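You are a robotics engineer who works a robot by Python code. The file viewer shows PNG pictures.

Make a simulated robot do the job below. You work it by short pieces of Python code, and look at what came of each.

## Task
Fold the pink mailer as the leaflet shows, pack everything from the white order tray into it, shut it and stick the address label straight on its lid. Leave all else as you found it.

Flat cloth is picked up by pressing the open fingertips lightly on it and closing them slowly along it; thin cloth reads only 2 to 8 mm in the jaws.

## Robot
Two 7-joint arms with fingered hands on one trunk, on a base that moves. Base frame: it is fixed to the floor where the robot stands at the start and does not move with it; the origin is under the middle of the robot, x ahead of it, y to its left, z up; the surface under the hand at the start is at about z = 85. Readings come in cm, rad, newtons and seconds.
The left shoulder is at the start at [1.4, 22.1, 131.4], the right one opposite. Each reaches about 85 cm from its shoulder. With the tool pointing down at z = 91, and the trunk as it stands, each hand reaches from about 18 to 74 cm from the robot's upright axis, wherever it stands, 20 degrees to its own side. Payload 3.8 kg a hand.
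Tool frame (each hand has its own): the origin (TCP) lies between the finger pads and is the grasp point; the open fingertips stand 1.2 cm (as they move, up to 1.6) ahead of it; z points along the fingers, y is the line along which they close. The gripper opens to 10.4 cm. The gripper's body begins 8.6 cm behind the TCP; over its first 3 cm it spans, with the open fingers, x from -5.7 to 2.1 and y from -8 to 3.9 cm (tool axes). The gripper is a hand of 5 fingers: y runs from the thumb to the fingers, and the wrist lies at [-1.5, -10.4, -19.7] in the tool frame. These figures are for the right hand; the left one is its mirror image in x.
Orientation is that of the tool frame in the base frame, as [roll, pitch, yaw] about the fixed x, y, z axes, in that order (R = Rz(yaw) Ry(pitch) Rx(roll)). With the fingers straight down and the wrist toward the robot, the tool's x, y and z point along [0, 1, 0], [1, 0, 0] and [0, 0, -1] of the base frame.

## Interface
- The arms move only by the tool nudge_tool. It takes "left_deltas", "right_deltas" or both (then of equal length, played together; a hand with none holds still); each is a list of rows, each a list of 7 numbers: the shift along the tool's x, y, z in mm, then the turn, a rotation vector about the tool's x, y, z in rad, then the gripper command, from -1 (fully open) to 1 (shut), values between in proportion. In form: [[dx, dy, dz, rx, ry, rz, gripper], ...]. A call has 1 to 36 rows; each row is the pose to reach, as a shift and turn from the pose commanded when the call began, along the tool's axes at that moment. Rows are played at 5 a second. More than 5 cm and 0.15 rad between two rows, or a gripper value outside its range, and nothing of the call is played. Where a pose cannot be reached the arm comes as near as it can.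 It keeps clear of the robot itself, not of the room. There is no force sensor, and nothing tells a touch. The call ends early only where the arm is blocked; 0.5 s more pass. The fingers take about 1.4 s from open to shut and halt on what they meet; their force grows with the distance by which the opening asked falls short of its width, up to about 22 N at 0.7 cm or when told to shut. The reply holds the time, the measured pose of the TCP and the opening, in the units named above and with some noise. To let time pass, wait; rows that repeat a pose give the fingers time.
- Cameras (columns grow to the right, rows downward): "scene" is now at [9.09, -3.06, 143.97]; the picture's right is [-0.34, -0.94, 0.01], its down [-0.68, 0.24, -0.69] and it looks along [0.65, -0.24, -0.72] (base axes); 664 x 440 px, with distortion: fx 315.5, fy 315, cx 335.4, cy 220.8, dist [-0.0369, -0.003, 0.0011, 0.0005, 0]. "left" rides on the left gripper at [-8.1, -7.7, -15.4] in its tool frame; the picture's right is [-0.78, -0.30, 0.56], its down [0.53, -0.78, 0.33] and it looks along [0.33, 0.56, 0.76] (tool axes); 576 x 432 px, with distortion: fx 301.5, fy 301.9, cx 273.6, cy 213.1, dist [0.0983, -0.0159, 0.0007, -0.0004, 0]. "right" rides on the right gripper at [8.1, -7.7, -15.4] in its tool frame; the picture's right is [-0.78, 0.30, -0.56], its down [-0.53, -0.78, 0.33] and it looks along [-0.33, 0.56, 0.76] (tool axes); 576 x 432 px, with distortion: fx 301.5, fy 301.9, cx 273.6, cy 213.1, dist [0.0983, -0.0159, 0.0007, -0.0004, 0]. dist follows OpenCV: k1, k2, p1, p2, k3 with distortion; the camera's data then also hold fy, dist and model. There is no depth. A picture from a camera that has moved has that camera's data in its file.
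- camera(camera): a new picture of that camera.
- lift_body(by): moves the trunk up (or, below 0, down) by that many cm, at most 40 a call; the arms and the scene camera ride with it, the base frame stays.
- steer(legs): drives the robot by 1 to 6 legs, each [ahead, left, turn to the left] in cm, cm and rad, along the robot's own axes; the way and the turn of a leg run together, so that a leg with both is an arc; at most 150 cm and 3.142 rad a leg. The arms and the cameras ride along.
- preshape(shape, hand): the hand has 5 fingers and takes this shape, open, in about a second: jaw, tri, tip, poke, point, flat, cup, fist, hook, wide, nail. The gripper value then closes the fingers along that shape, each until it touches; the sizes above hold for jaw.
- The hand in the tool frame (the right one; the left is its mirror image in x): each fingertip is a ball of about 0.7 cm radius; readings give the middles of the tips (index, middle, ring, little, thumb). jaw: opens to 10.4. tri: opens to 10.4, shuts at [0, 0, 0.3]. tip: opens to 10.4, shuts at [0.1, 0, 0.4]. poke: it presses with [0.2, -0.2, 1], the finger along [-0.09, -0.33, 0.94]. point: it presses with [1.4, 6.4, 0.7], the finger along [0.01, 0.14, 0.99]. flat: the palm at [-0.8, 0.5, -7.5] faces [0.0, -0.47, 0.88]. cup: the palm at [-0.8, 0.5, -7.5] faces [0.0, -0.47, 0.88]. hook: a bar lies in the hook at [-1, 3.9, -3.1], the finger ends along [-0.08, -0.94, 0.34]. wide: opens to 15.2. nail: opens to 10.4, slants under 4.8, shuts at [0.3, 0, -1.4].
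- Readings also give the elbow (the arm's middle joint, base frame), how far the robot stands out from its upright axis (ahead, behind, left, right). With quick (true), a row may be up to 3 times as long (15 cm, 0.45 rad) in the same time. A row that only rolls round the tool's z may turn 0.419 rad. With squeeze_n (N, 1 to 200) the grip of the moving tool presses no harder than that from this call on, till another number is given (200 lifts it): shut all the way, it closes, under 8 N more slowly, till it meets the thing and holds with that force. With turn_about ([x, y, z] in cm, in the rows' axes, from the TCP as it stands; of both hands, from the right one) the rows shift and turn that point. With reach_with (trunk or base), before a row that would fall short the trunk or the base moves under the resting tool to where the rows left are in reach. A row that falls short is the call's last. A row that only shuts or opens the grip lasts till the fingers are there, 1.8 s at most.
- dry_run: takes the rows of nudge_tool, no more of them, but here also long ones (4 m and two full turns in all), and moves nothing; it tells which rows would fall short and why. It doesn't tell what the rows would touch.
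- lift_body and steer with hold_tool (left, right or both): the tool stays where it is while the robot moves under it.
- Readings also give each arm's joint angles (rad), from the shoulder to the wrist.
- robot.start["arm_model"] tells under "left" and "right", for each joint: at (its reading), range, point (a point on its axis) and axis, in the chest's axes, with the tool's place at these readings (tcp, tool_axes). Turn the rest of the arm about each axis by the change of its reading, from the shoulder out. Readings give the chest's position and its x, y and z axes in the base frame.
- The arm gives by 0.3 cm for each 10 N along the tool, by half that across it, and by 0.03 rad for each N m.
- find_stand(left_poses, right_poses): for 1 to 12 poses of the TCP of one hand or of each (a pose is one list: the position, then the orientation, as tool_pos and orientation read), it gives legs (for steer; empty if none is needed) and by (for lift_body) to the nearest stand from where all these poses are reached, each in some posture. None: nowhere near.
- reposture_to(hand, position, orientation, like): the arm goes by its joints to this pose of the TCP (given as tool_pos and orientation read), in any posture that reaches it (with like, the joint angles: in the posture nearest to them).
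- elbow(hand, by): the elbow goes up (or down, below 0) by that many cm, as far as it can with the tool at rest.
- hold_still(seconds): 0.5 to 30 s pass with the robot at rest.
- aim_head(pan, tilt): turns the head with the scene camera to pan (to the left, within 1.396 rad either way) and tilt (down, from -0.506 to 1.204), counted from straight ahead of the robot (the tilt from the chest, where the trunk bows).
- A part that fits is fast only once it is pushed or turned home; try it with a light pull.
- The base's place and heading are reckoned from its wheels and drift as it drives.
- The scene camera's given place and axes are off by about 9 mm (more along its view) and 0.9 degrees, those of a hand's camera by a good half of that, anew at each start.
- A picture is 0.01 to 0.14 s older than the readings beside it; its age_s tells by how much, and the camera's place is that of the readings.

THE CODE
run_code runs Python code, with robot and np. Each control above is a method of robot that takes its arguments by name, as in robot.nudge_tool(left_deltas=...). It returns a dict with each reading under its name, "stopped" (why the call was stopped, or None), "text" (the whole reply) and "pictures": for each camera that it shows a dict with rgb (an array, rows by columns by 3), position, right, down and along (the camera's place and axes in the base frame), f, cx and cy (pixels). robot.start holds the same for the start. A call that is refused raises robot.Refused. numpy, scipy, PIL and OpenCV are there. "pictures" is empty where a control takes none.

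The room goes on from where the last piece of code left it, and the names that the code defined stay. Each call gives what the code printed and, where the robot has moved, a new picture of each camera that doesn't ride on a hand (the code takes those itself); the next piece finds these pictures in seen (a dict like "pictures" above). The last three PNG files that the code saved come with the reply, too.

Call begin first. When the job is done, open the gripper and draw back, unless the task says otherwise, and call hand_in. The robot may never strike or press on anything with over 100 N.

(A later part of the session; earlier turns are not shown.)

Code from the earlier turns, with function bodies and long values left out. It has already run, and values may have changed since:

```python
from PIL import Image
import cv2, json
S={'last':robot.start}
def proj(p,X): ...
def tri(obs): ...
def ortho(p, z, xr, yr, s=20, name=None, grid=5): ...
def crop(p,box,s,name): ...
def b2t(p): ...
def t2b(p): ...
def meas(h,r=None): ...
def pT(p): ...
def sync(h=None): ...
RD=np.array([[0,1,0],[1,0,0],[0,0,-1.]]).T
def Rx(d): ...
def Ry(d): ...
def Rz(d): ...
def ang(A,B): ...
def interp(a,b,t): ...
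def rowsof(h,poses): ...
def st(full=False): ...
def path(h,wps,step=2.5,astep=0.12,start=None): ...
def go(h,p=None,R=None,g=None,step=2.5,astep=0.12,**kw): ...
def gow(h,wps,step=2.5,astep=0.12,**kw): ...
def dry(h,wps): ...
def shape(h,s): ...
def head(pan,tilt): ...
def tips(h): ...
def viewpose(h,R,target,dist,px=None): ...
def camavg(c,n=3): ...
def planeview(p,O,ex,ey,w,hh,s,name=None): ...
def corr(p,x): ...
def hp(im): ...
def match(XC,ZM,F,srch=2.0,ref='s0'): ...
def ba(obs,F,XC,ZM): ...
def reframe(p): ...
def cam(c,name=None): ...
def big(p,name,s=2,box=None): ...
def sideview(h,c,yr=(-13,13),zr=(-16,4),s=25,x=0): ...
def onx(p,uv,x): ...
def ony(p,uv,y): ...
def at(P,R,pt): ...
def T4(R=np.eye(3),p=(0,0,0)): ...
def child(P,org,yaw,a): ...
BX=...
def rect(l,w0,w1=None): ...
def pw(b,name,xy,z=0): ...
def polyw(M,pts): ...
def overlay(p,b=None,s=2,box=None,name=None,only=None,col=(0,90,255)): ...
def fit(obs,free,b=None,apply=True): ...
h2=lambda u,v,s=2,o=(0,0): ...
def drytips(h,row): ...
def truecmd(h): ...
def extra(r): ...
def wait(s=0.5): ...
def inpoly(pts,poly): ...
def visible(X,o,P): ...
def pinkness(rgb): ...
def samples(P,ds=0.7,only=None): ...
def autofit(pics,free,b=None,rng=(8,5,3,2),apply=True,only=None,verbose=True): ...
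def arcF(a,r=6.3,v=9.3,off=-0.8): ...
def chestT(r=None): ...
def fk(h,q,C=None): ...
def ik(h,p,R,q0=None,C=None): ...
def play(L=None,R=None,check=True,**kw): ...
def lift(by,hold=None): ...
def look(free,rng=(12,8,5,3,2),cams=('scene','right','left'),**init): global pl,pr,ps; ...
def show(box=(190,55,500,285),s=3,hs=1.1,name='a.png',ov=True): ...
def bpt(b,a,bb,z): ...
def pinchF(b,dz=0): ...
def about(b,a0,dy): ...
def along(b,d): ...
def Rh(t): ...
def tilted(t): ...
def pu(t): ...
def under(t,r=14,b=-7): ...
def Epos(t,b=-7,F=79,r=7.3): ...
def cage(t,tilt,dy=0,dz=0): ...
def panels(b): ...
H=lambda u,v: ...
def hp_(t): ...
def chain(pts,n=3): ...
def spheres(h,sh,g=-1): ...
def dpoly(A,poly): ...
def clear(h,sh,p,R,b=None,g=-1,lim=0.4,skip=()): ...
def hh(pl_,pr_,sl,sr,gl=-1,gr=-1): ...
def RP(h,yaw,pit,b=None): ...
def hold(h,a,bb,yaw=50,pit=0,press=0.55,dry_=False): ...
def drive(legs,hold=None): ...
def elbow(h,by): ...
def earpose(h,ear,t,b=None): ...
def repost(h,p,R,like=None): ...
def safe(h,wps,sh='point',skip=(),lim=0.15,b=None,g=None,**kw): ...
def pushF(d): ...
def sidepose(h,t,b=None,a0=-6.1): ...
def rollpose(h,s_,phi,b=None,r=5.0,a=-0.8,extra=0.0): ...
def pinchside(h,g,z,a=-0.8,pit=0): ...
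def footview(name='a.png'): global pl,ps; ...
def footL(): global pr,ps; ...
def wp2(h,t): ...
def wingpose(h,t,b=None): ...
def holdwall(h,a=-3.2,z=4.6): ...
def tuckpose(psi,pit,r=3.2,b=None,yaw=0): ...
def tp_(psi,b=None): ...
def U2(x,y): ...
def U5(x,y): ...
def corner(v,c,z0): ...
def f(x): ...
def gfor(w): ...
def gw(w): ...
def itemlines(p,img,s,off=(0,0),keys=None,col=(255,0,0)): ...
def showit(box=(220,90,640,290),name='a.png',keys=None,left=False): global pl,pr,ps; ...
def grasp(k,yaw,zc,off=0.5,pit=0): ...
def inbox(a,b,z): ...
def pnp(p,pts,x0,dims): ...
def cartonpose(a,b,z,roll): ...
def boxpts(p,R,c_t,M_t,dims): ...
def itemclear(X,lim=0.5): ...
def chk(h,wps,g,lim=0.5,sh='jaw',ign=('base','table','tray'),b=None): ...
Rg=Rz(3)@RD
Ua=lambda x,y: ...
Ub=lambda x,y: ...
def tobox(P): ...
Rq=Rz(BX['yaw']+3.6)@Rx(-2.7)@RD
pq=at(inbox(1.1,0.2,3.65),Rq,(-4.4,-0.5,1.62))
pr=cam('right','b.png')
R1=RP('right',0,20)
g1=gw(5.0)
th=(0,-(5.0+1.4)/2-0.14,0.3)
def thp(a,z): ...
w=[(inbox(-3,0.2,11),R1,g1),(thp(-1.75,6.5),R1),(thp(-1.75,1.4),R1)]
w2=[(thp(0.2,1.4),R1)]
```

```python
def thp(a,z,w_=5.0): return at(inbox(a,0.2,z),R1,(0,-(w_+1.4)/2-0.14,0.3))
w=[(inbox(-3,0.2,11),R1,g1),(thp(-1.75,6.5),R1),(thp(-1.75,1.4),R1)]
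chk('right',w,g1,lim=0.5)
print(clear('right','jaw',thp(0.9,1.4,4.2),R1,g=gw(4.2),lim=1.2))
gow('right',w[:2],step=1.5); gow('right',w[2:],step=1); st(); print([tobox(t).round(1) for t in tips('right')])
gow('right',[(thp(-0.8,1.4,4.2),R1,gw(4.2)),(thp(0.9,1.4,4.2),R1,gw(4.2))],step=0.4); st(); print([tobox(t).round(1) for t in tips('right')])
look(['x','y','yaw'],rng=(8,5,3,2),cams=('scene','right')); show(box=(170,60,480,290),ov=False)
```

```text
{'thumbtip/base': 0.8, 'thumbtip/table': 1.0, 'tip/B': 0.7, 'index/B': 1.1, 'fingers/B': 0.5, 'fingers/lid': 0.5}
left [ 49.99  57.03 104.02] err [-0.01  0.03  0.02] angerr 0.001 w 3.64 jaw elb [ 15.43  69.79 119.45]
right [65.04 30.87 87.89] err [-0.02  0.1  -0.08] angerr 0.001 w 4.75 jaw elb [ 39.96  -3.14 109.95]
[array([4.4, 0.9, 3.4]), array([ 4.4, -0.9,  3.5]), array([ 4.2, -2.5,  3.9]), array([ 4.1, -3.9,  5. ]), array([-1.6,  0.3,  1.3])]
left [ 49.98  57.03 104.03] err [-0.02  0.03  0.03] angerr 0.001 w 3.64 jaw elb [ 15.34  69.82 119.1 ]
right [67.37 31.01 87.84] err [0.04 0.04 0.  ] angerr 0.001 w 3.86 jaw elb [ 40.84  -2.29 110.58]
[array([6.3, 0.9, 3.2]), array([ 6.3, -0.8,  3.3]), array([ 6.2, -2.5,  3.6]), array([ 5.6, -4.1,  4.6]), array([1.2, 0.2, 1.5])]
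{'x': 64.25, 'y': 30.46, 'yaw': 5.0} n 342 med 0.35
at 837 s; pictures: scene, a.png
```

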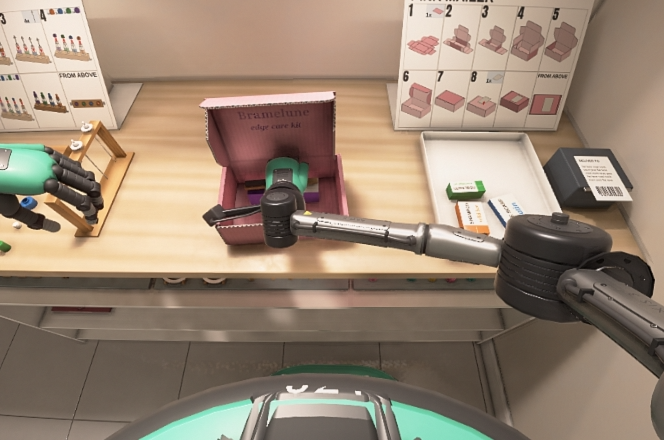

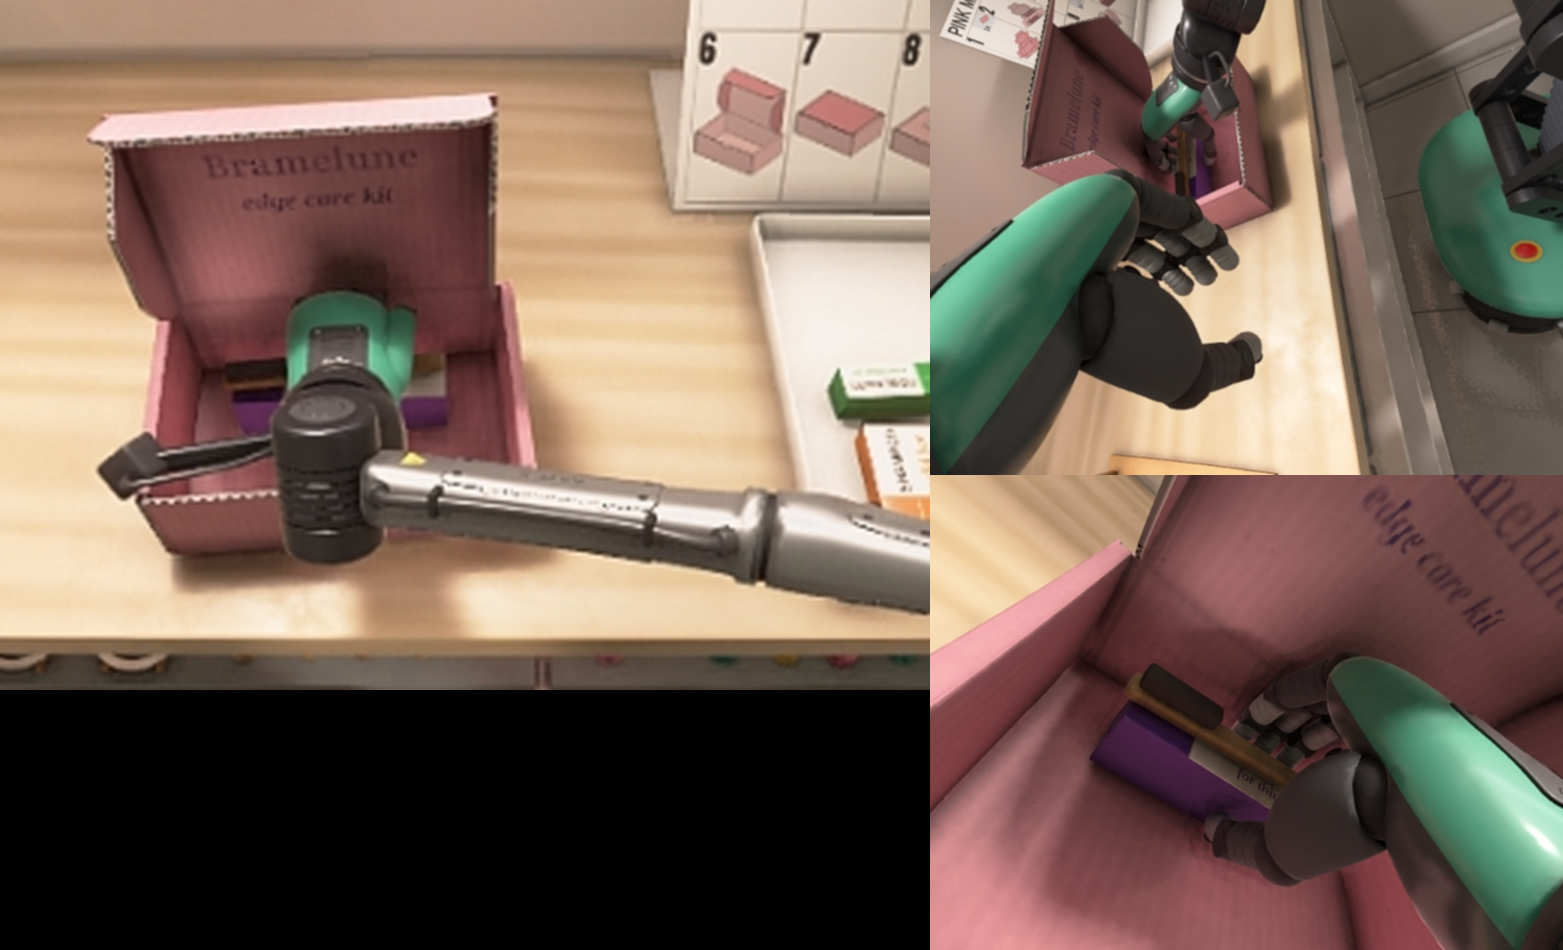

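```python
p,R=truecmd('right')[:2]; back=Rz(BX['yaw'])@np.array([1.,0,0])
w=[(p-back*0.25+[0,0,0.3],R),(p-back*0.4+[0,0,3.5],R),(p-back*3.6+[0,0,5.2],R)]
w=[(p-back*0.25+[0,0,0.3],R),(p-back*0.4+[0,0,3.6],R),(p-back*3.8+[0,0,3.8],R)]
chk('right',w,gw(4.2),lim=0.3); gow('right',w,step=1)
go('right',g=1)
R2=RP('right',0,22)
def cj(a,z): return at(inbox(a,0.2,z),R2,(-0.4,0.65,0.4))
for a in (0.1,2.9): print(clear('right','jaw',cj(a,1.5),R2,g=1,lim=1.2))
w=[(cj(0.1,6),R2),(cj(0.1,1.5),R2)]; chk('right',w,1,lim=0.4); gow('right',w,step=1)
gow('right',[(cj(2.8,1.5),R2)],step=0.4); st()
gow('right',[(cj(1.5,1.8),R2),(cj(0,7),R2),(inbox(-6.5,-5,12.5),RP('right',0,10))],step=1.5)
look(['x','y','yaw'],rng=(8,5,3,2),cams=('scene','right')); show(box=(170,60,480,290),ov=False)
```

```text
{'thumbtip/base': 0.4, 'thumbtip/table': 0.6, 'thumb/F': -0.9, 'tip/base': 0.7, 'tip/table': 1.0, 'fingers/base': 0.7, 'fingers/table': 0.9}
{'thumbtip/base': 0.4, 'thumbtip/table': 0.6, 'tip/base': 0.7, 'tip/table': 1.0, 'fingers/base': 0.7, 'fingers/table': 0.9}
Traceback (most recent call last):
  File "code146", line 9, in <module>
    w=[(cj(0.1,6),R2),(cj(0.1,1.5),R2)]; chk('right',w,1,lim=0.4); gow('right',w,step=1)
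                                         ~~~^^^^^^^^^^^^^^^^^^^^^
  File "code136", line 6, in chk
    if bad: raise RuntimeError('clearance '+str(bad))
            ^^^^^^^^^^^^^^^^^^^^^^^^^^^^^^^^^^^^^^^^^
RuntimeError: clearance {'thumb/F': -0.9}
at 841 s; pictures: scene
```

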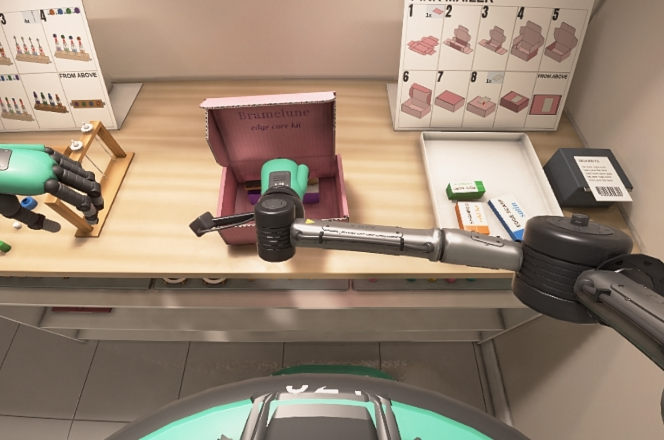

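```python
look(['x','y','yaw'],rng=(5,3,2),cams=('scene','right'))
Image.fromarray(cv2.resize(pr['rgb'],None,fx=2,fy=2,interpolation=cv2.INTER_CUBIC)).save('a.png')
def dbox(sh,p,R,g,lo,hi,h='right'):
    o={}
    for k,Sp in spheres(h,sh,g).items():
        W=tobox(p+Sp[:,:3]@R.T); d=np.linalg.norm(np.maximum(0,np.maximum(np.array(lo)-W,W-np.array(hi))),axis=1)-Sp[:,3]
        j=d.argmin(); o[k]=(round(float(d[j]),2),round(float(W[j,2]),1))
    return min(o.items(),key=lambda t:t[1][0])
for pit in (5,10,15,20):
  for z in (1.8,2.5,3.0):
    R2=RP('right',0,pit); p=at(inbox(0.35,0.2,z),R2,(-0.4,0.65,0.4))
    print(pit,z,{k:v for k,v in clear('right','jaw',p,R2,g=1,lim=1.0).items() if k.split('/')[1] not in('base','table')},dbox('jaw',p,R2,1,(1.4,-7,0),(5.05,7.5,3.6)),'end',{k:v for k,v in clear('right','jaw',p+back*2.6,R2,g=1,lim=1.0).items() if k.split('/')[1] not in('base','table')})
```

```text
{'x': 64.18, 'y': 30.52, 'yaw': 4.8} n 415 med 0.62
5 1.8 {} ('fingers', (-0.39, 3.2)) end {}
5 2.5 {} ('fingers', (-0.29, 3.9)) end {}
5 3.0 {} ('fingers', (-0.05, 3.9)) end {}
10 1.8 {} ('fingers', (-0.27, 3.2)) end {}
10 2.5 {} ('fingers', (-0.16, 3.9)) end {}
10 3.0 {} ('fingers', (0.04, 4.0)) end {}
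15 1.8 {'thumb/F': 0.6} ('fingers', (-0.14, 3.3)) end {}
15 2.5 {'thumb/F': 0.8} ('fingers', (-0.03, 4.0)) end {}
15 3.0 {} ('fingers', (0.13, 4.0)) end {}
20 1.8 {'thumb/F': -0.2} ('fingers', (-0.01, 3.3)) end {}
20 2.5 {'thumb/F': 0.1} ('fingers', (0.1, 4.0)) end {}
20 3.0 {'thumb/F': 0.4} ('fingers', (0.22, 4.0)) end {}
at 841 s; pictures: a.png
```

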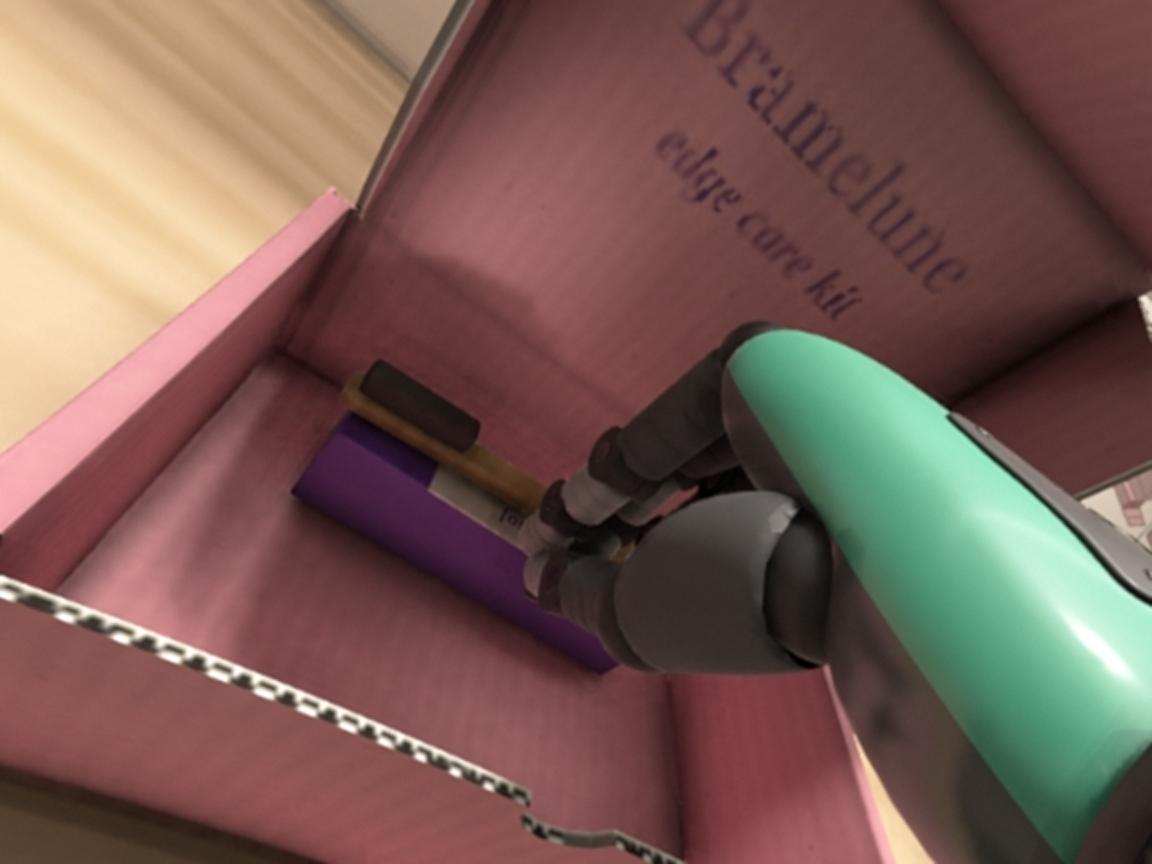

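```python
def cj(a,z,pit): R=RP('right',0,pit); return at(inbox(a,0.9,z),R,(-0.4,0.65,0.4)),R
w=[cj(0.0,6,14),cj(0.0,2.2,13)]; w2=[cj(0.6,2.0,17),cj(1.5,1.7,25),cj(2.85,1.6,27)]
chk('right',w+w2,1,lim=0.3); gow('right',w,step=1)
gow('right',w2,step=0.35,astep=0.04); st()
w=[cj(1.8,2.0,22),cj(0,7,12),(inbox(-6.5,-5,12.5),RP('right',0,5))]; chk('right',w,1,lim=0.3); gow('right',w,step=1.5)
look(['x','y','yaw'],rng=(8,5,3,2),cams=('scene','right')); show(box=(170,60,480,290),ov=False)
```

```text
Traceback (most recent call last):
  File "code148", line 3, in <module>
    chk('right',w+w2,1,lim=0.3); gow('right',w,step=1)
    ~~~^^^^^^^^^^^^^^^^^^^^^^^^
  File "code136", line 6, in chk
    if bad: raise RuntimeError('clearance '+str(bad))
            ^^^^^^^^^^^^^^^^^^^^^^^^^^^^^^^^^^^^^^^^^
RuntimeError: clearance {'thumb/F': 0.1}
at 841 s; pictures: none, as the robot has not moved
```

```python
w=[cj(0.0,6,13),cj(0.0,2.2,12)]; w2=[cj(0.7,2.0,14),cj(1.6,1.8,20),cj(2.2,1.6,25),cj(2.85,1.6,27)]
chk('right',w+w2,1,lim=0.3); gow('right',w,step=1)
gow('right',w2,step=0.35,astep=0.04); st()
w=[cj(1.9,2.0,20),cj(0,7,12),(inbox(-6.5,-5,12.5),RP('right',0,5))]; chk('right',w,1,lim=0.3); gow('right',w,step=1.5)
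look(['x','y','yaw'],rng=(8,5,3,2),cams=('scene','right')); show(box=(170,60,480,290),ov=False)
```

```text
left [ 49.99  57.03 104.02] err [-0.01  0.03  0.02] angerr 0.001 w 3.64 jaw elb [ 15.34  69.82 119.1 ]
right [66.07 32.02 86.9 ] err [-0.08  0.03  0.09] angerr 0.006 w 0.0 jaw elb [ 39.25  -1.18 109.05]
{'x': 64.41, 'y': 30.39, 'yaw': 5.0} n 354 med 0.31
at 848 s; pictures: scene, a.png
```

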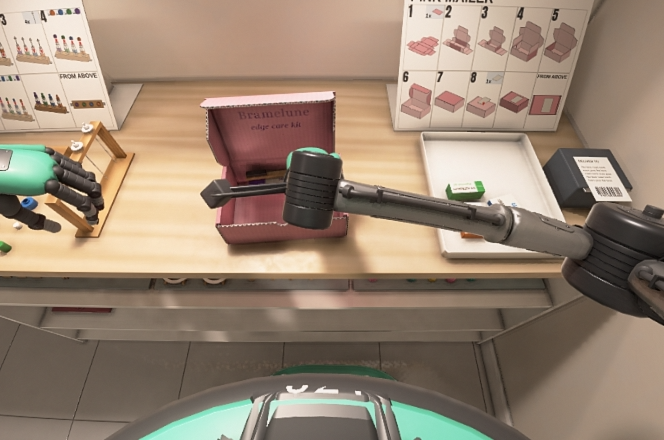

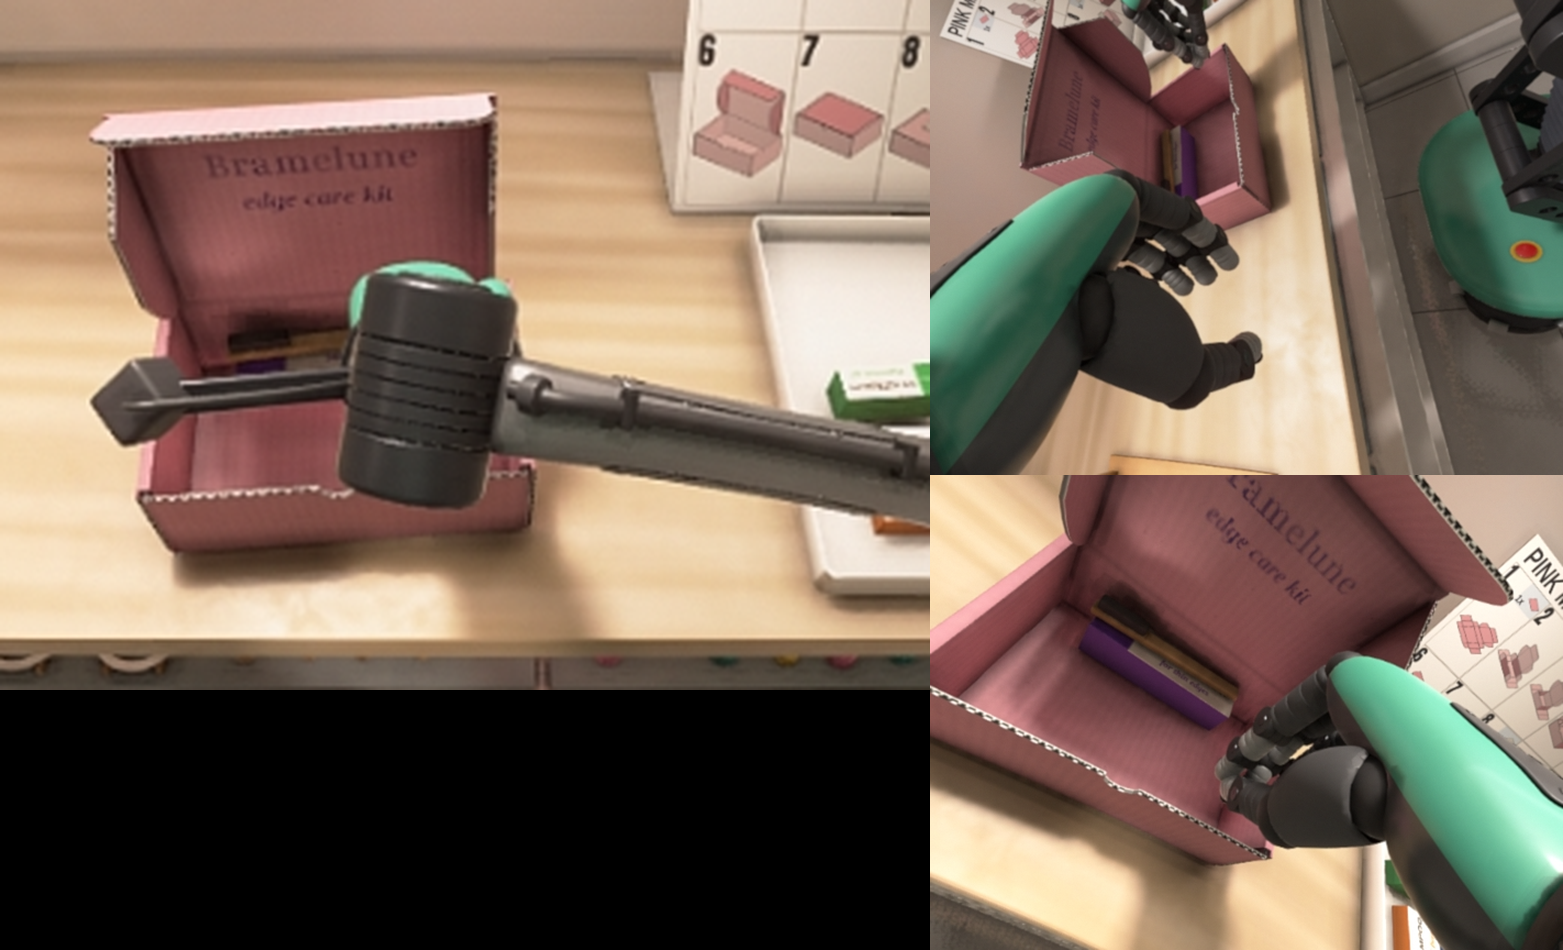

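```python
def pregrasp(k,yaw,zc,w_,off=0.5,dy=0,via=()):
    pg,Rg=grasp(k,yaw,zc,off); pg=pg+Rg[:,1]*dy
    w=list(via)+[(pg+[0,0,9],Rg,gw(w_)),(pg+[0,0,2.8],Rg,gw(w_))]
    chk('right',w+[(pg,Rg)],gw(w_),lim=0.5); gow('right',w,step=3); wait(0.5); st(True); print(tips('right')); showit(keys=[k]); return pg,Rg
pg,Rg=pregrasp('green',4.25,1.5,3.9,dy=0.15,via=[(np.array([57,6,98.]),RP('right',0,5),gw(3.9))])
```

```text
left [ 50.    57.01 104.02] err [-0.    0.01  0.02] angerr 0.001 w 3.64 jaw elb [ 15.19  70.04 118.99]
   q [-0.585, 1.089, 0.66, 2.042, 1.778, -1.417, -1.049] z [-0. -0. -1.] y [ 0.34 -0.94 -0.  ]
right [68.35 -7.34 89.8 ] err [-0.2   0.03 -0.1 ] angerr 0.004 w 3.58 jaw elb [ 31.27 -25.43 119.87]
   q [0.826, 1.082, -1.223, 1.724, 0.714, -0.775, 0.798] z [-0.  0. -1.] y [ 1.    0.07 -0.  ]
chest [ 15.48  21.13 130.4 ] [0.9279, -0.3723, -0.0197] base [17.75 20.99  0.  ] -0.012199999999999989 [-37.4, 8.3] [57.2, 35.6, 55.5, 53.8] t 852.2
[[ 70.9   -6.54  89.35]
 [ 70.92  -8.19  89.35]
 [ 71.21  -9.9   89.78]
 [ 71.5  -11.45  90.99]
 [ 65.74  -7.52  89.46]]
at 852 s; pictures: scene, a.png
```

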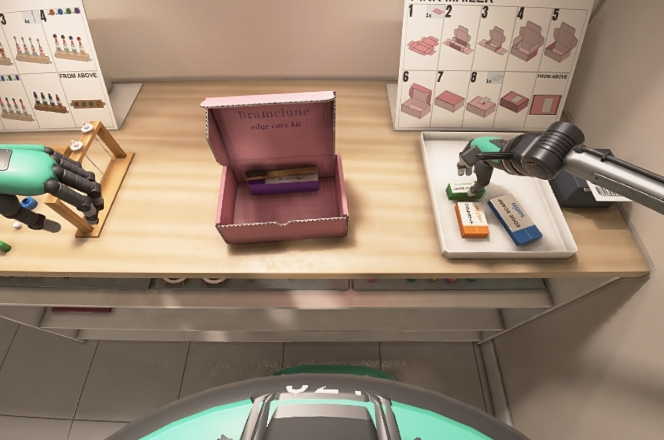

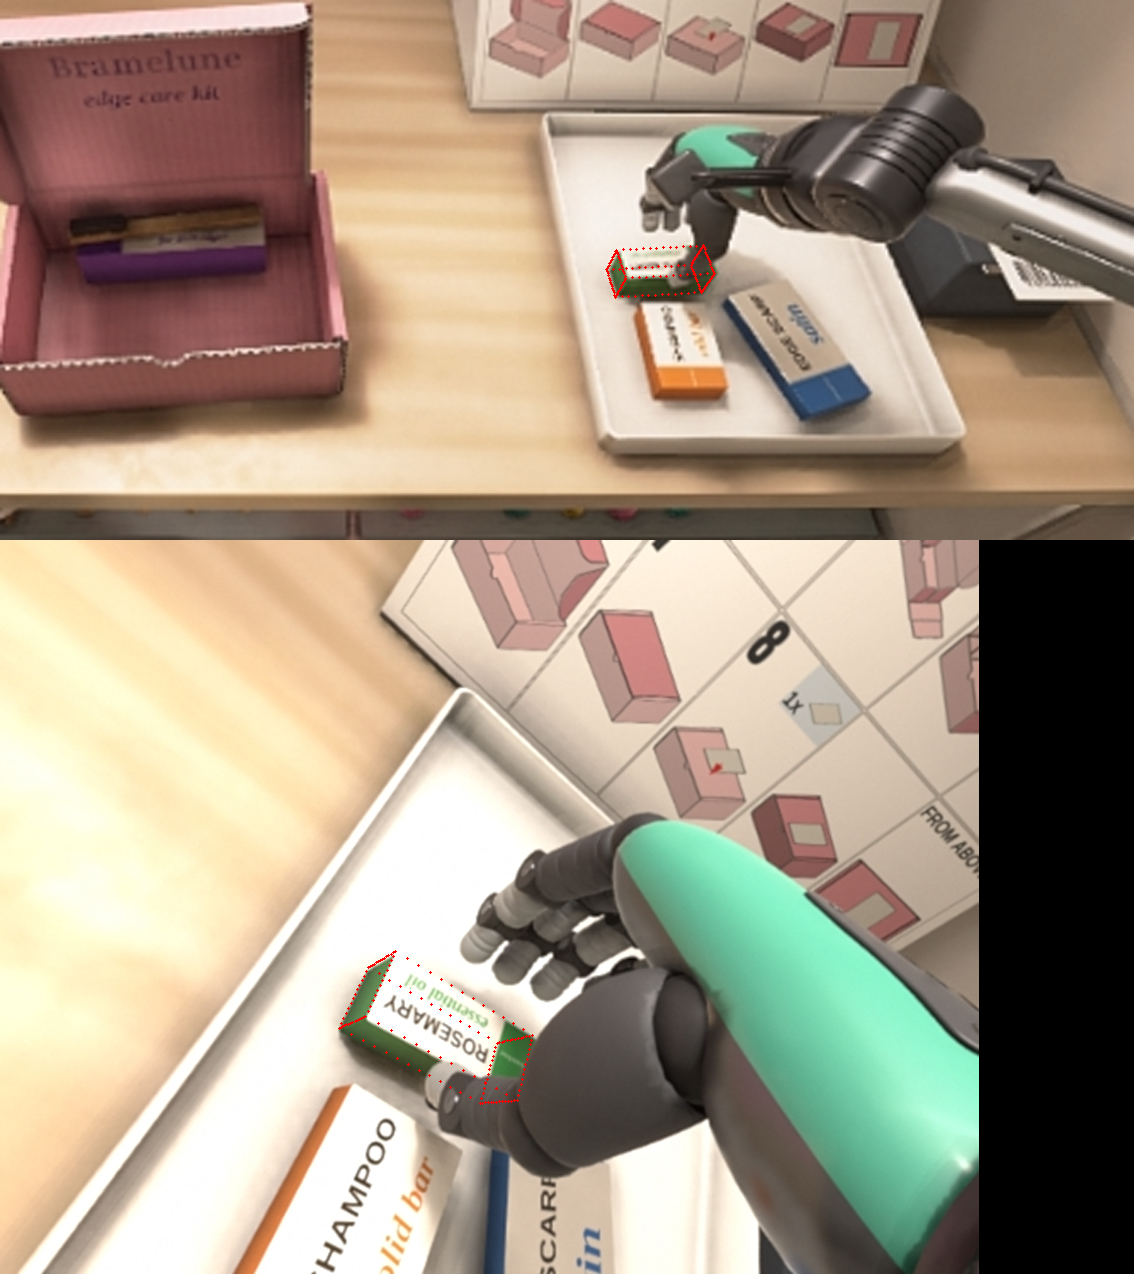

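```python
def pick(pg,Rg,sq=7):
    go('right',pg,step=1); st(); go('right',g=1,squeeze_n=sq); wait(0.5); st(); print(tips('right')); pm,Rm=meas('right')
    go('right',pg+[0,0,2.5],step=0.8); go('right',np.r_[pg[:2],97.5]); st(); return pm
pm0=pick(pg+[0.08,0,0],Rg)
Rb=RP('right',0,0)
w=[(np.array([57.5,2,97.5]),Rb),(inbox(-6,4.7,12.3),Rb)]
chk('right',w,gw(2.8),lim=1.0); gow('right',w,step=3)
look(['x','y','yaw'],rng=(8,5,3,2),cams=('scene','right')); show(box=(170,60,480,290))
```

```text
left [ 49.99  57.02 104.02] err [-0.01  0.02  0.02] angerr 0.001 w 3.64 jaw elb [ 15.19  70.04 118.99]
right [68.53 -7.47 87.15] err [-0.1  -0.09  0.05] angerr 0.005 w 3.58 jaw elb [ 31.09 -25.15 118.65]
left [ 49.99  57.02 104.03] err [-0.01  0.02  0.03] angerr 0.001 w 3.64 jaw elb [ 15.19  70.04 118.99]
right [68.54 -7.47 87.12] err [-0.09 -0.09  0.02] angerr 0.006 w 2.17 jaw elb [ 31.62 -25.   118.54]
[[ 70.42  -6.65  86.67]
 [ 70.42  -8.42  86.76]
 [ 70.33 -10.05  87.13]
 [ 70.34 -11.63  88.21]
 [ 66.49  -7.69  86.83]]
left [ 49.97  57.02 104.02] err [-0.03  0.02  0.02] angerr 0.001 w 3.64 jaw elb [ 15.21  70.11 119.19]
right [68.56 -7.34 97.62] err [-0.07  0.04  0.12] angerr 0.004 w 2.24 jaw elb [ 30.8  -26.81 122.57]
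{'x': 64.58, 'y': 30.36, 'yaw': 4.6} n 347 med 0.62
at 861 s; pictures: scene, a.png
```

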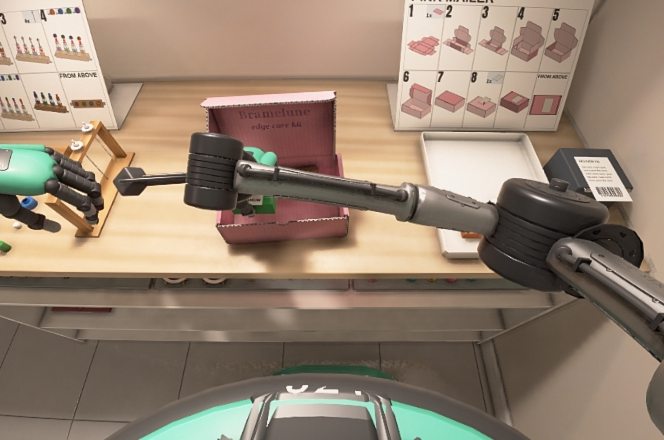

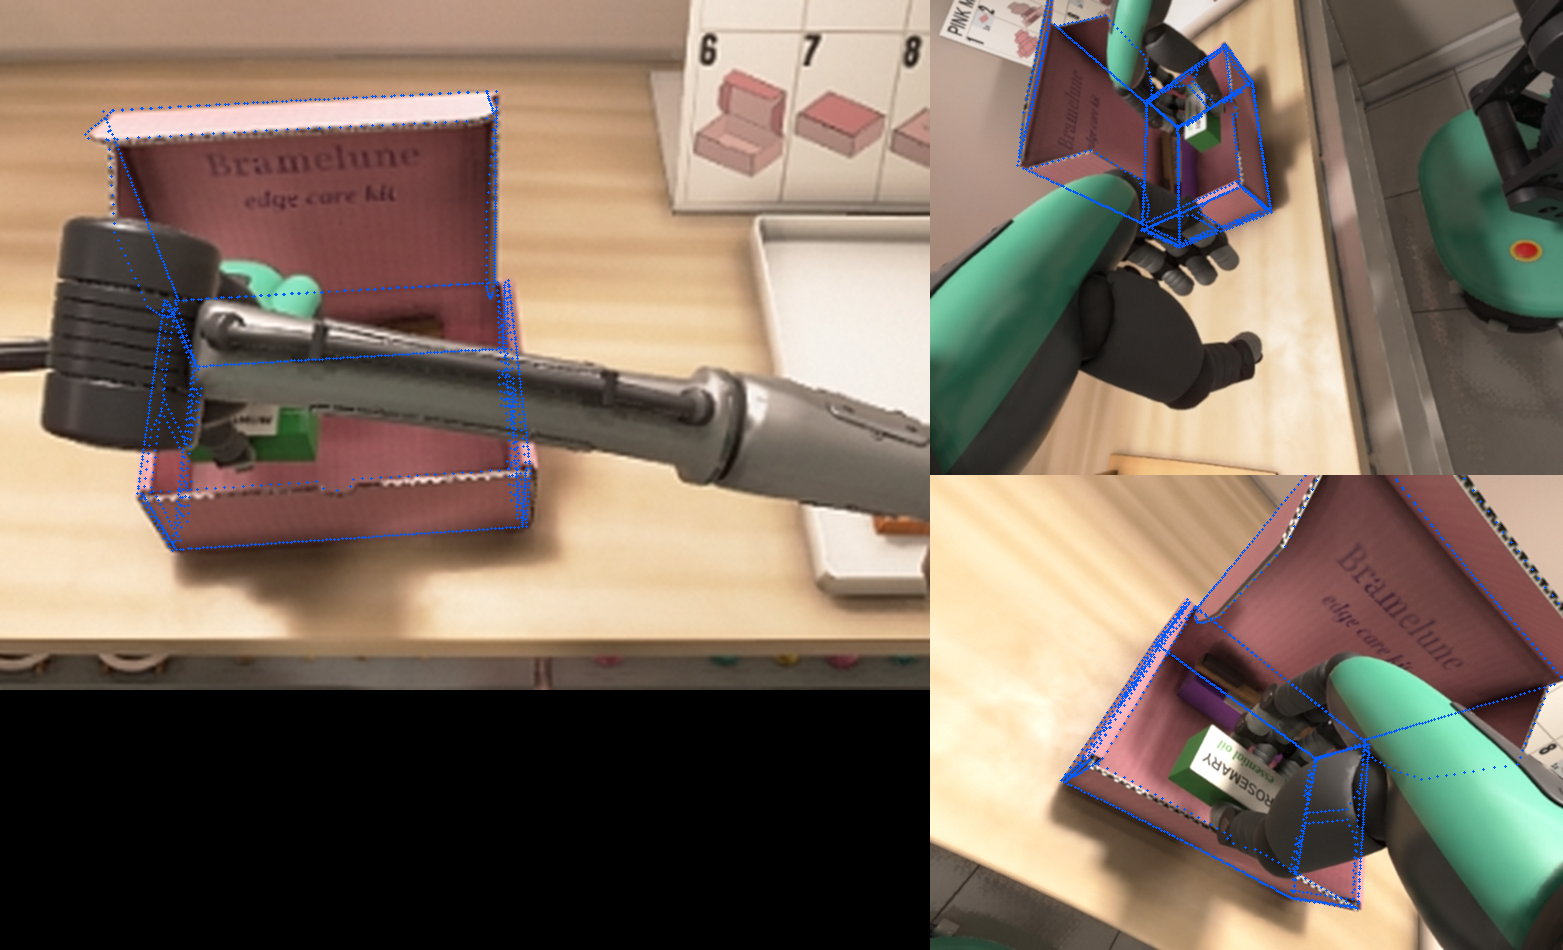

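```python
def place(a,b,z,wi,R=None,ex=0.9,out=(-6.5,-5,12.5)):
    R=RP('right',0,0) if R is None else R
    P=inbox(a,b,z); w=[(inbox(a-1.2,b,10.5),R),(inbox(a,b,z+4),R),(P+[0,0,0.8],R),(P,R)]
    chk('right',w,gw(wi+ex),lim=0.25); print('purple',dbox('jaw',P,R,gw(wi+ex),(3.7,-7,0),(7.4,7.5,3.6)))
    gow('right',w[:3],step=1.5); go('right',P,step=0.4); st(); cam('right','b.png')
    play(R=[(P,R,g_) for g_ in np.linspace(gw(wi-0.6),gw(wi+ex),5)]); wait(0.5); st()
    w=[(inbox(a,b,z+4),R),(inbox(a-1.5,b,10.5),R),(inbox(*out),R)]; chk('right',w,gw(wi+ex),lim=0.25); gow('right',w,step=1.8)
    look(['x','y','yaw'],rng=(8,5,3,2),cams=('scene','right')); show(box=(170,60,480,290),ov=False)
place(-1.3,4.9,2.1,2.7)
```

```text
purple ('fingers', (0.98, 3.8))
left [ 50.02  57.03 104.06] err [0.02 0.03 0.06] angerr 0.001 w 3.64 jaw elb [ 15.22  69.72 119.15]
right [62.77 35.12 87.23] err [-0.13 -0.02 -0.02] angerr 0.006 w 2.15 jaw elb [ 41.9    2.02 111.5 ]
left [ 50.01  57.03 104.06] err [0.01 0.03 0.06] angerr 0.001 w 3.64 jaw elb [ 15.22  69.72 119.15]
right [62.77 35.14 87.22] err [-0.12  0.   -0.03] angerr 0.006 w 3.56 jaw elb [ 41.9    2.02 111.5 ]
{'x': 64.51, 'y': 30.36, 'yaw': 5.1} n 402 med 0.30
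at 870 s; pictures: scene, b.png, a.png
```

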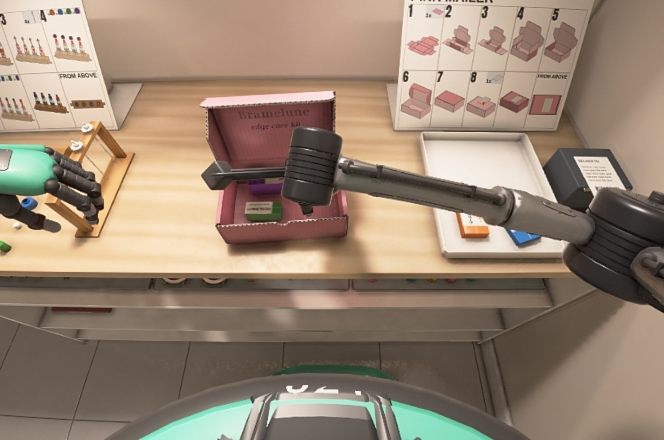

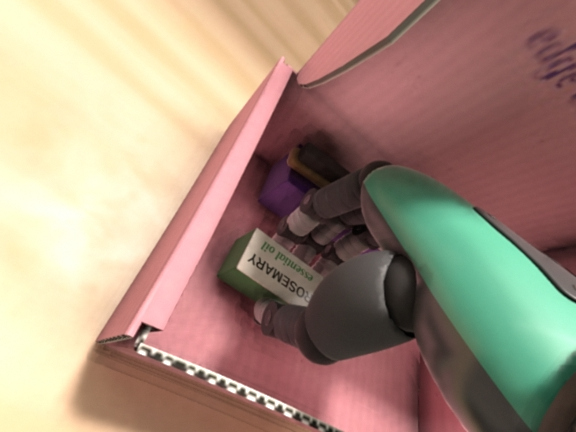

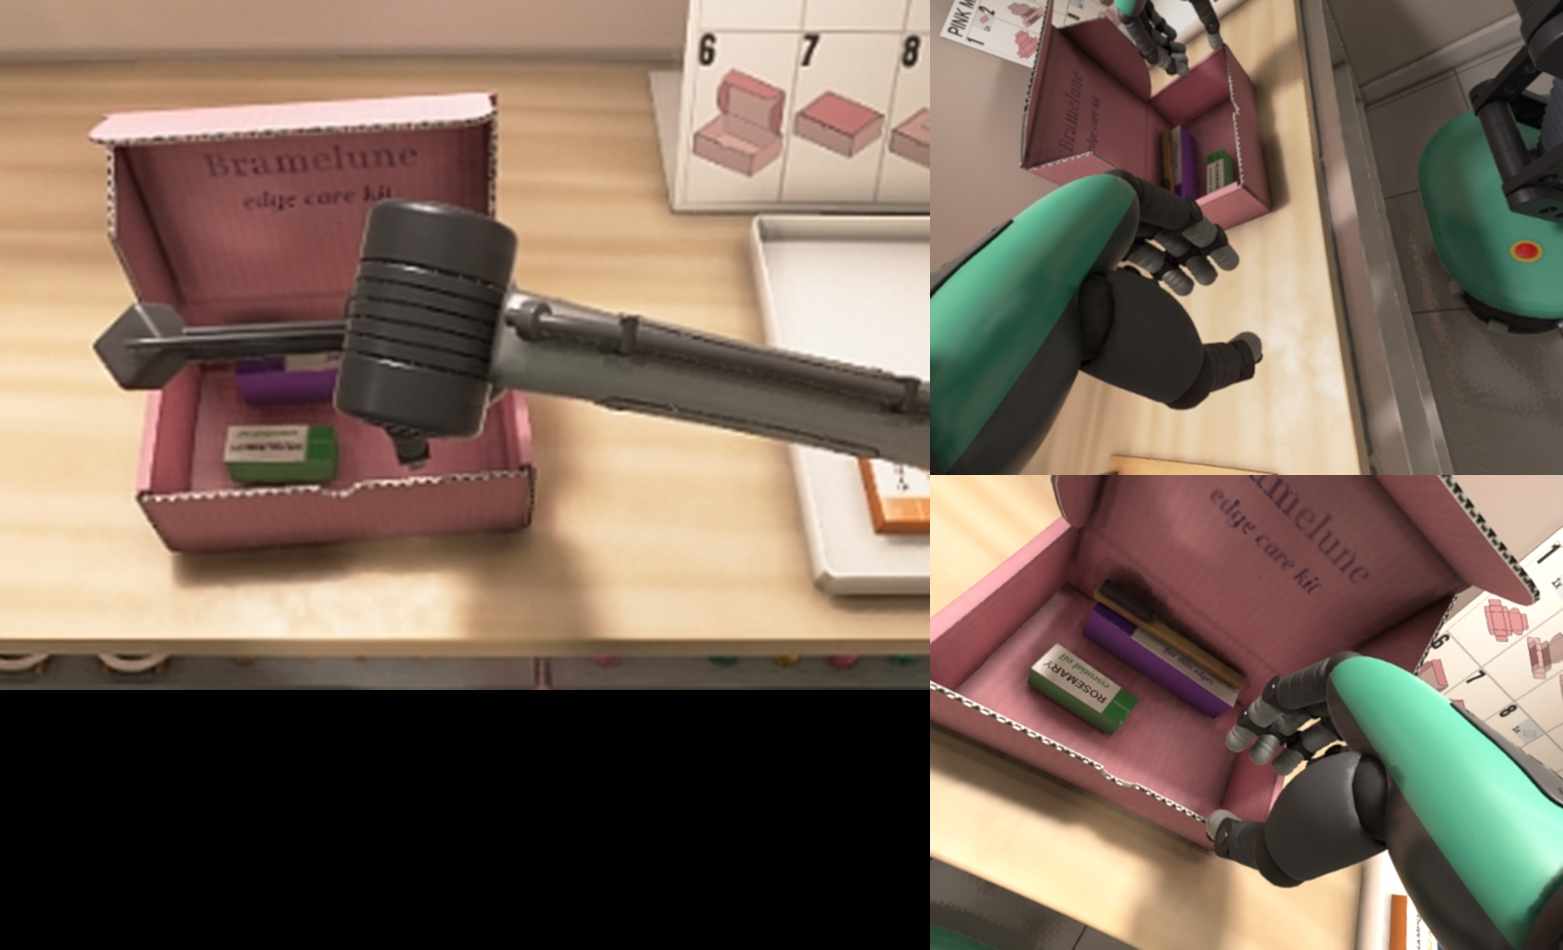

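```python
q0=np.array(S['last']['right_joint angles'])
for k,yaw,zc,w_ in (('orange',-90.5,1.1,6.0),('blue',-71,0.8,6.7)):
    pg,Rg=grasp(k,yaw,zc,0.6)
    w=[(np.array([57.5,4,98.]),RP('right',0,5)),(np.array([60,-4,98.]),Rz(-40)@RD),(pg+[0,0,9],Rg),(pg,Rg)]
    print(k,pg,clear('right','jaw',pg,Rg,g=gw(w_),lim=1)); print(dry('right',w).split('\n')[0][:300])
    q=q0
    for P_ in path('right',w,3): q,e=ik('right',P_[0],P_[1],q)
    print(q,e)
print([ (j['range']) for j in robot.start['arm_model']['right']['joints']] if 'joints' in robot.start['arm_model']['right'] else robot.start['arm_model']['right'])
```

```text
orange [61.64 -7.97 86.7 ] {'thumbtip/table': 0.7, 'thumbtip/tray': 0.5, 'tip/table': 0.6, 'tip/tray': 0.4, 'fingers/table': 0.6, 'fingers/tray': 0.3}
every row is in reach
[ 0.89  0.75 -1.34  1.59  0.63 -1.81  2.41] 1.4607785218159292e-05
blue [ 62.2  -17.14  86.4 ] {'thumbtip/table': 0.4, 'thumbtip/tray': 0.2, 'tip/table': 0.3, 'tip/tray': 0.1, 'fingers/table': 0.3, 'fingers/tray': 0.0}
every row is in reach
[ 0.57  0.96 -0.99  1.68  0.39 -1.55  1.93] 1.4617299975902561e-05
{'at': [0.00367, 0.60161, 0.38031, 2.12092, 0.69813, -1.57045, 0.03508], 'range': [[-1.15192, 2.96706], [-0.40143, 2.56563], [-2.56563, 2.56563], [0.03491, 2.51327], [-2.86234, 2.86234], [-2.00713, 2.00713], [-3.00197, 3.00197]], 'point': [[3.98, -15.21, 0.03], [3.98, -22.11, 0.03], [4.01, -27.07, -7.2], [6.82, -39.54, -23.42], [16.55, -41.08, -18.73], [34.15, -40.3, -5.06], [37.52, -40.3, -9.4]], 'axis': [[0.0, -1.0, 0.0], [-1.0, 0.0, -0.0038], [0.0031, -0.566, -0.8244], [-0.3732, -0.7655, 0.5241], [0.7892, 0.035, 0.6131], [0.0277, -0.9994, 0.0215], [0.6138, 0.0, -0.7895]], 'slides': [False, False, False, False, False, False, False], 'tcp': [44.89, -38.79, -24.62], 'tool_axes': [[0.0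, 1.0, 0.0], [0.9999, 0.0, 0.0151], [0.0151, 0.0, -0.9999]]}
at 870 s; pictures: scene
```

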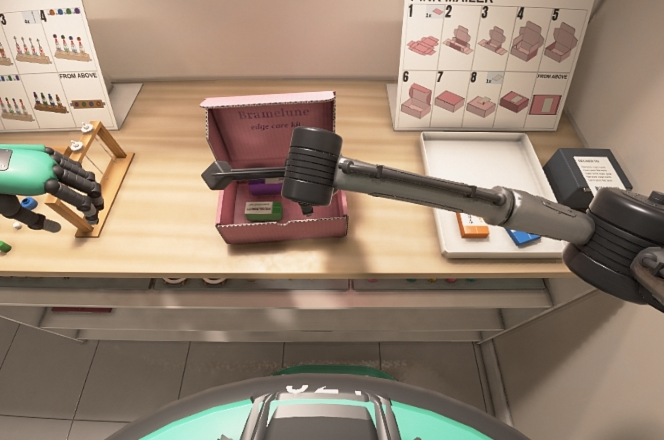

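```python
w=[(np.array([57.5,4,98.]),RP('right',0,5),gw(6.0)),(np.array([60,-5,98.]),Rz(-40)@RD)]
chk('right',w,gw(6.0),lim=1); gow('right',w,step=3); st(True)
assert S['last']['stands out'][3]<59
pg,Rg=pregrasp('orange',-88,1.1,6.1,off=0.6)
```

```text
left [ 50.02  57.01 104.06] err [0.02 0.01 0.06] angerr 0.001 w 3.64 jaw elb [ 15.22  69.72 119.15]
   q [-0.585, 1.089, 0.661, 2.042, 1.778, -1.419, -1.047] z [-0. -0. -1.] y [ 0.34 -0.94 -0.  ]
right [60.04 -5.06 97.87] err [ 0.04 -0.06 -0.13] angerr 0.004 w 5.73 jaw elb [ 31.67 -25.65 120.12]
   q [0.827, 1.082, -1.15, 2.168, 0.504, -1.625, 1.698] z [-0.  0. -1.] y [ 0.76 -0.64 -0.  ]
chest [ 15.47  21.12 130.38] [0.9279, -0.3723, -0.0199] base [17.75 20.99  0.  ] -0.012199999999999989 [-37.4, 8.3] [48.0, 35.6, 55.5, 53.8] t 872.8
left [ 50.03  57.01 104.06] err [0.03 0.01 0.06] angerr 0.001 w 3.64 jaw elb [ 15.22  69.72 119.15]
   q [-0.583, 1.089, 0.663, 2.044, 1.778, -1.419, -1.047] z [-0. -0. -1.] y [ 0.34 -0.94 -0.  ]
right [61.63 -7.92 89.27] err [-0.02  0.02 -0.23] angerr 0.004 w 5.8 jaw elb [ 36.15 -20.05 115.73]
   q [0.843, 0.777, -1.229, 1.679, 0.579, -1.885, 2.334] z [ 0. -0. -1.] y [ 0.04 -1.    0.  ]
chest [ 15.53  21.2  130.26] [0.9279, -0.3723, -0.02] base [17.75 20.99  0.  ] -0.012199999999999989 [-37.4, 8.3] [47.5, 35.6, 55.5, 48.1] t 875.7
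[[ 62.33 -11.57  88.86]
 [ 60.64 -11.5   88.99]
 [ 58.93 -11.58  89.31]
 [ 57.52 -11.91  90.59]
 [ 61.47  -4.15  89.  ]]
at 876 s; pictures: scene, a.png
```

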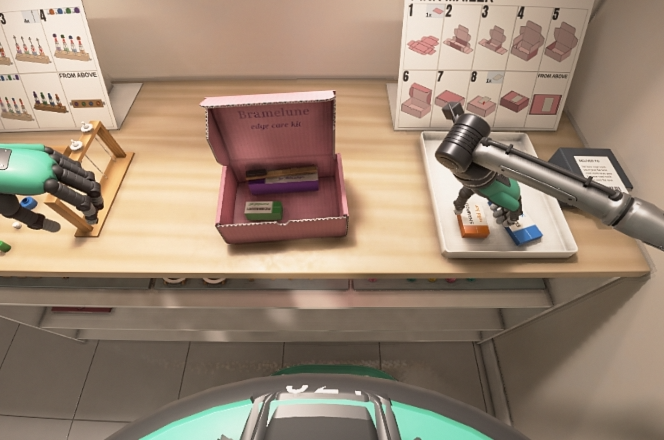

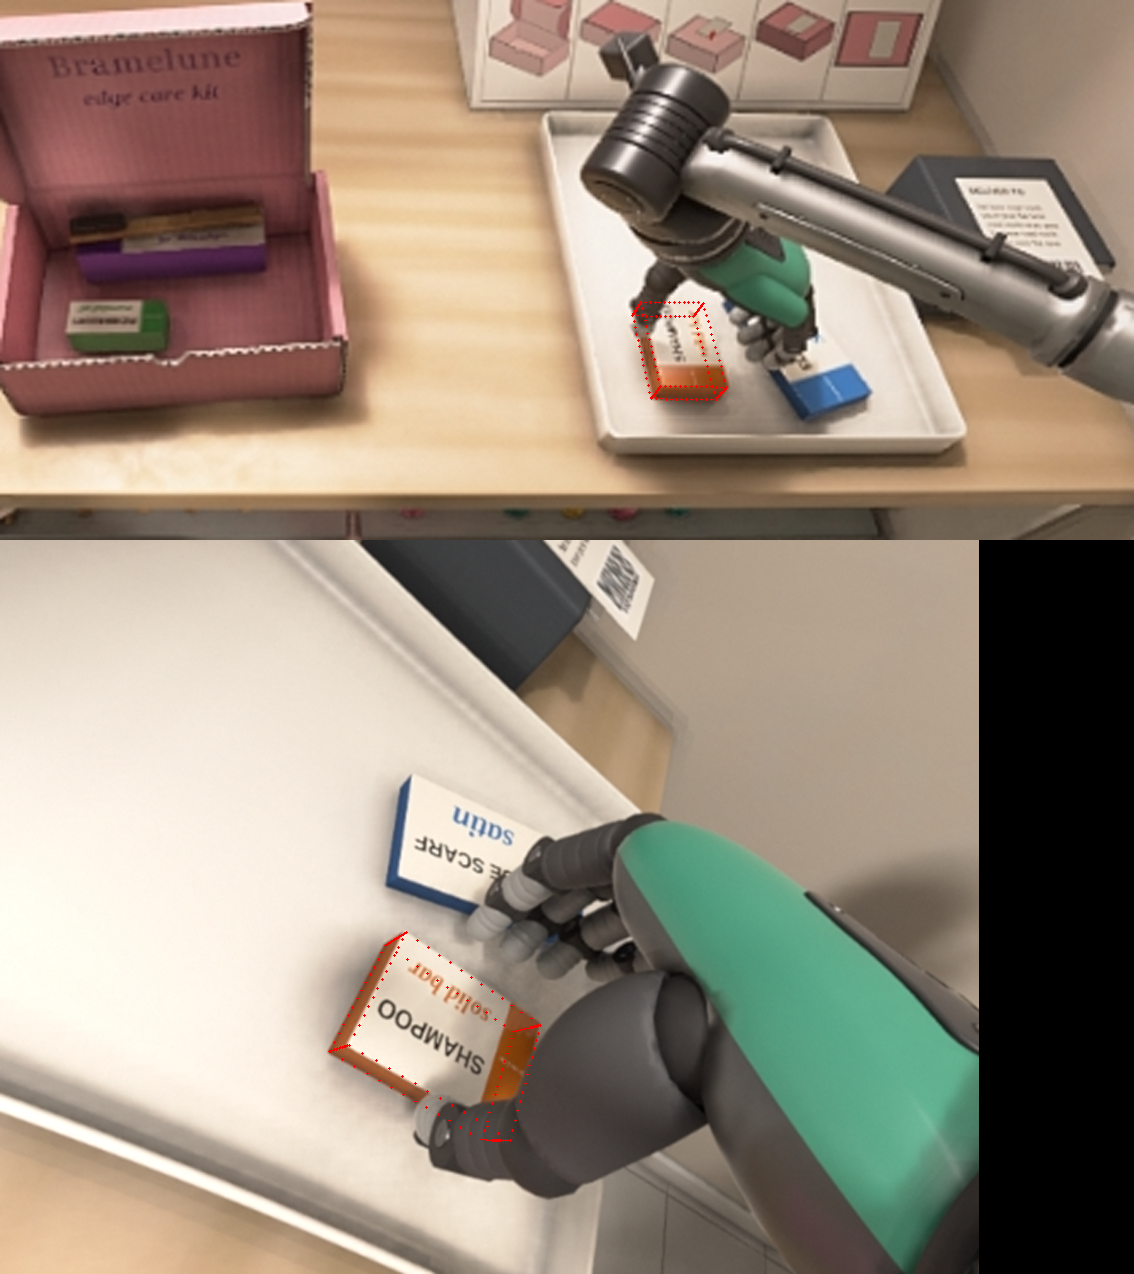

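```python
pm0=pick(pg+[0,0,0.05],Rg)
Rb=RP('right',0,0)
w=[(np.array([59,-5,97.5]),Rz(-40)@RD),(np.array([57.5,3,97.5]),Rb),(inbox(-6.5,-3.4,12.3),Rb)]
chk('right',w,gw(4.9),lim=1.0); gow('right',w,step=3); st()
look(['x','y','yaw'],rng=(8,5,3,2),cams=('scene','right')); show(box=(170,60,480,290))
Image.fromarray(cv2.resize(pr['rgb'],None,fx=2,fy=2,interpolation=cv2.INTER_CUBIC)).save('b.png')
```

```text
left [ 50.01  57.02 104.06] err [0.01 0.02 0.06] angerr 0.001 w 3.64 jaw elb [ 15.22  69.72 119.15]
right [61.65 -7.99 86.65] err [-0.   -0.05 -0.1 ] angerr 0.003 w 5.8 jaw elb [ 36.01 -19.16 114.53]
left [ 50.01  57.   104.07] err [0.01 0.   0.07] angerr 0.001 w 3.64 jaw elb [ 15.22  69.72 119.15]
right [61.66 -8.02 86.66] err [ 0.01 -0.08 -0.09] angerr 0.004 w 4.37 jaw elb [ 36.01 -19.16 114.53]
[[ 62.39 -10.86  86.16]
 [ 60.67 -11.    86.27]
 [ 59.04 -10.92  86.67]
 [ 57.55 -10.74  88.01]
 [ 61.53  -4.78  86.34]]
left [ 50.01  57.03 104.06] err [0.01 0.03 0.06] angerr 0.001 w 3.64 jaw elb [ 15.22  69.72 119.15]
right [61.75 -7.85 97.48] err [ 0.11  0.09 -0.02] angerr 0.005 w 4.33 jaw elb [ 37.41 -21.21 119.37]
left [ 50.01  57.02 104.07] err [0.01 0.02 0.07] angerr 0.001 w 3.64 jaw elb [ 15.27  69.92 119.33]
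right [58.56 26.33 97.57] err [ 0.22 -0.07  0.12] angerr 0.002 w 4.35 jaw elb [ 44.17  -8.66 116.6 ]
{'x': 64.36, 'y': 30.47, 'yaw': 4.9} n 397 med 0.54
at 886 s; pictures: scene, a.png, b.png
```

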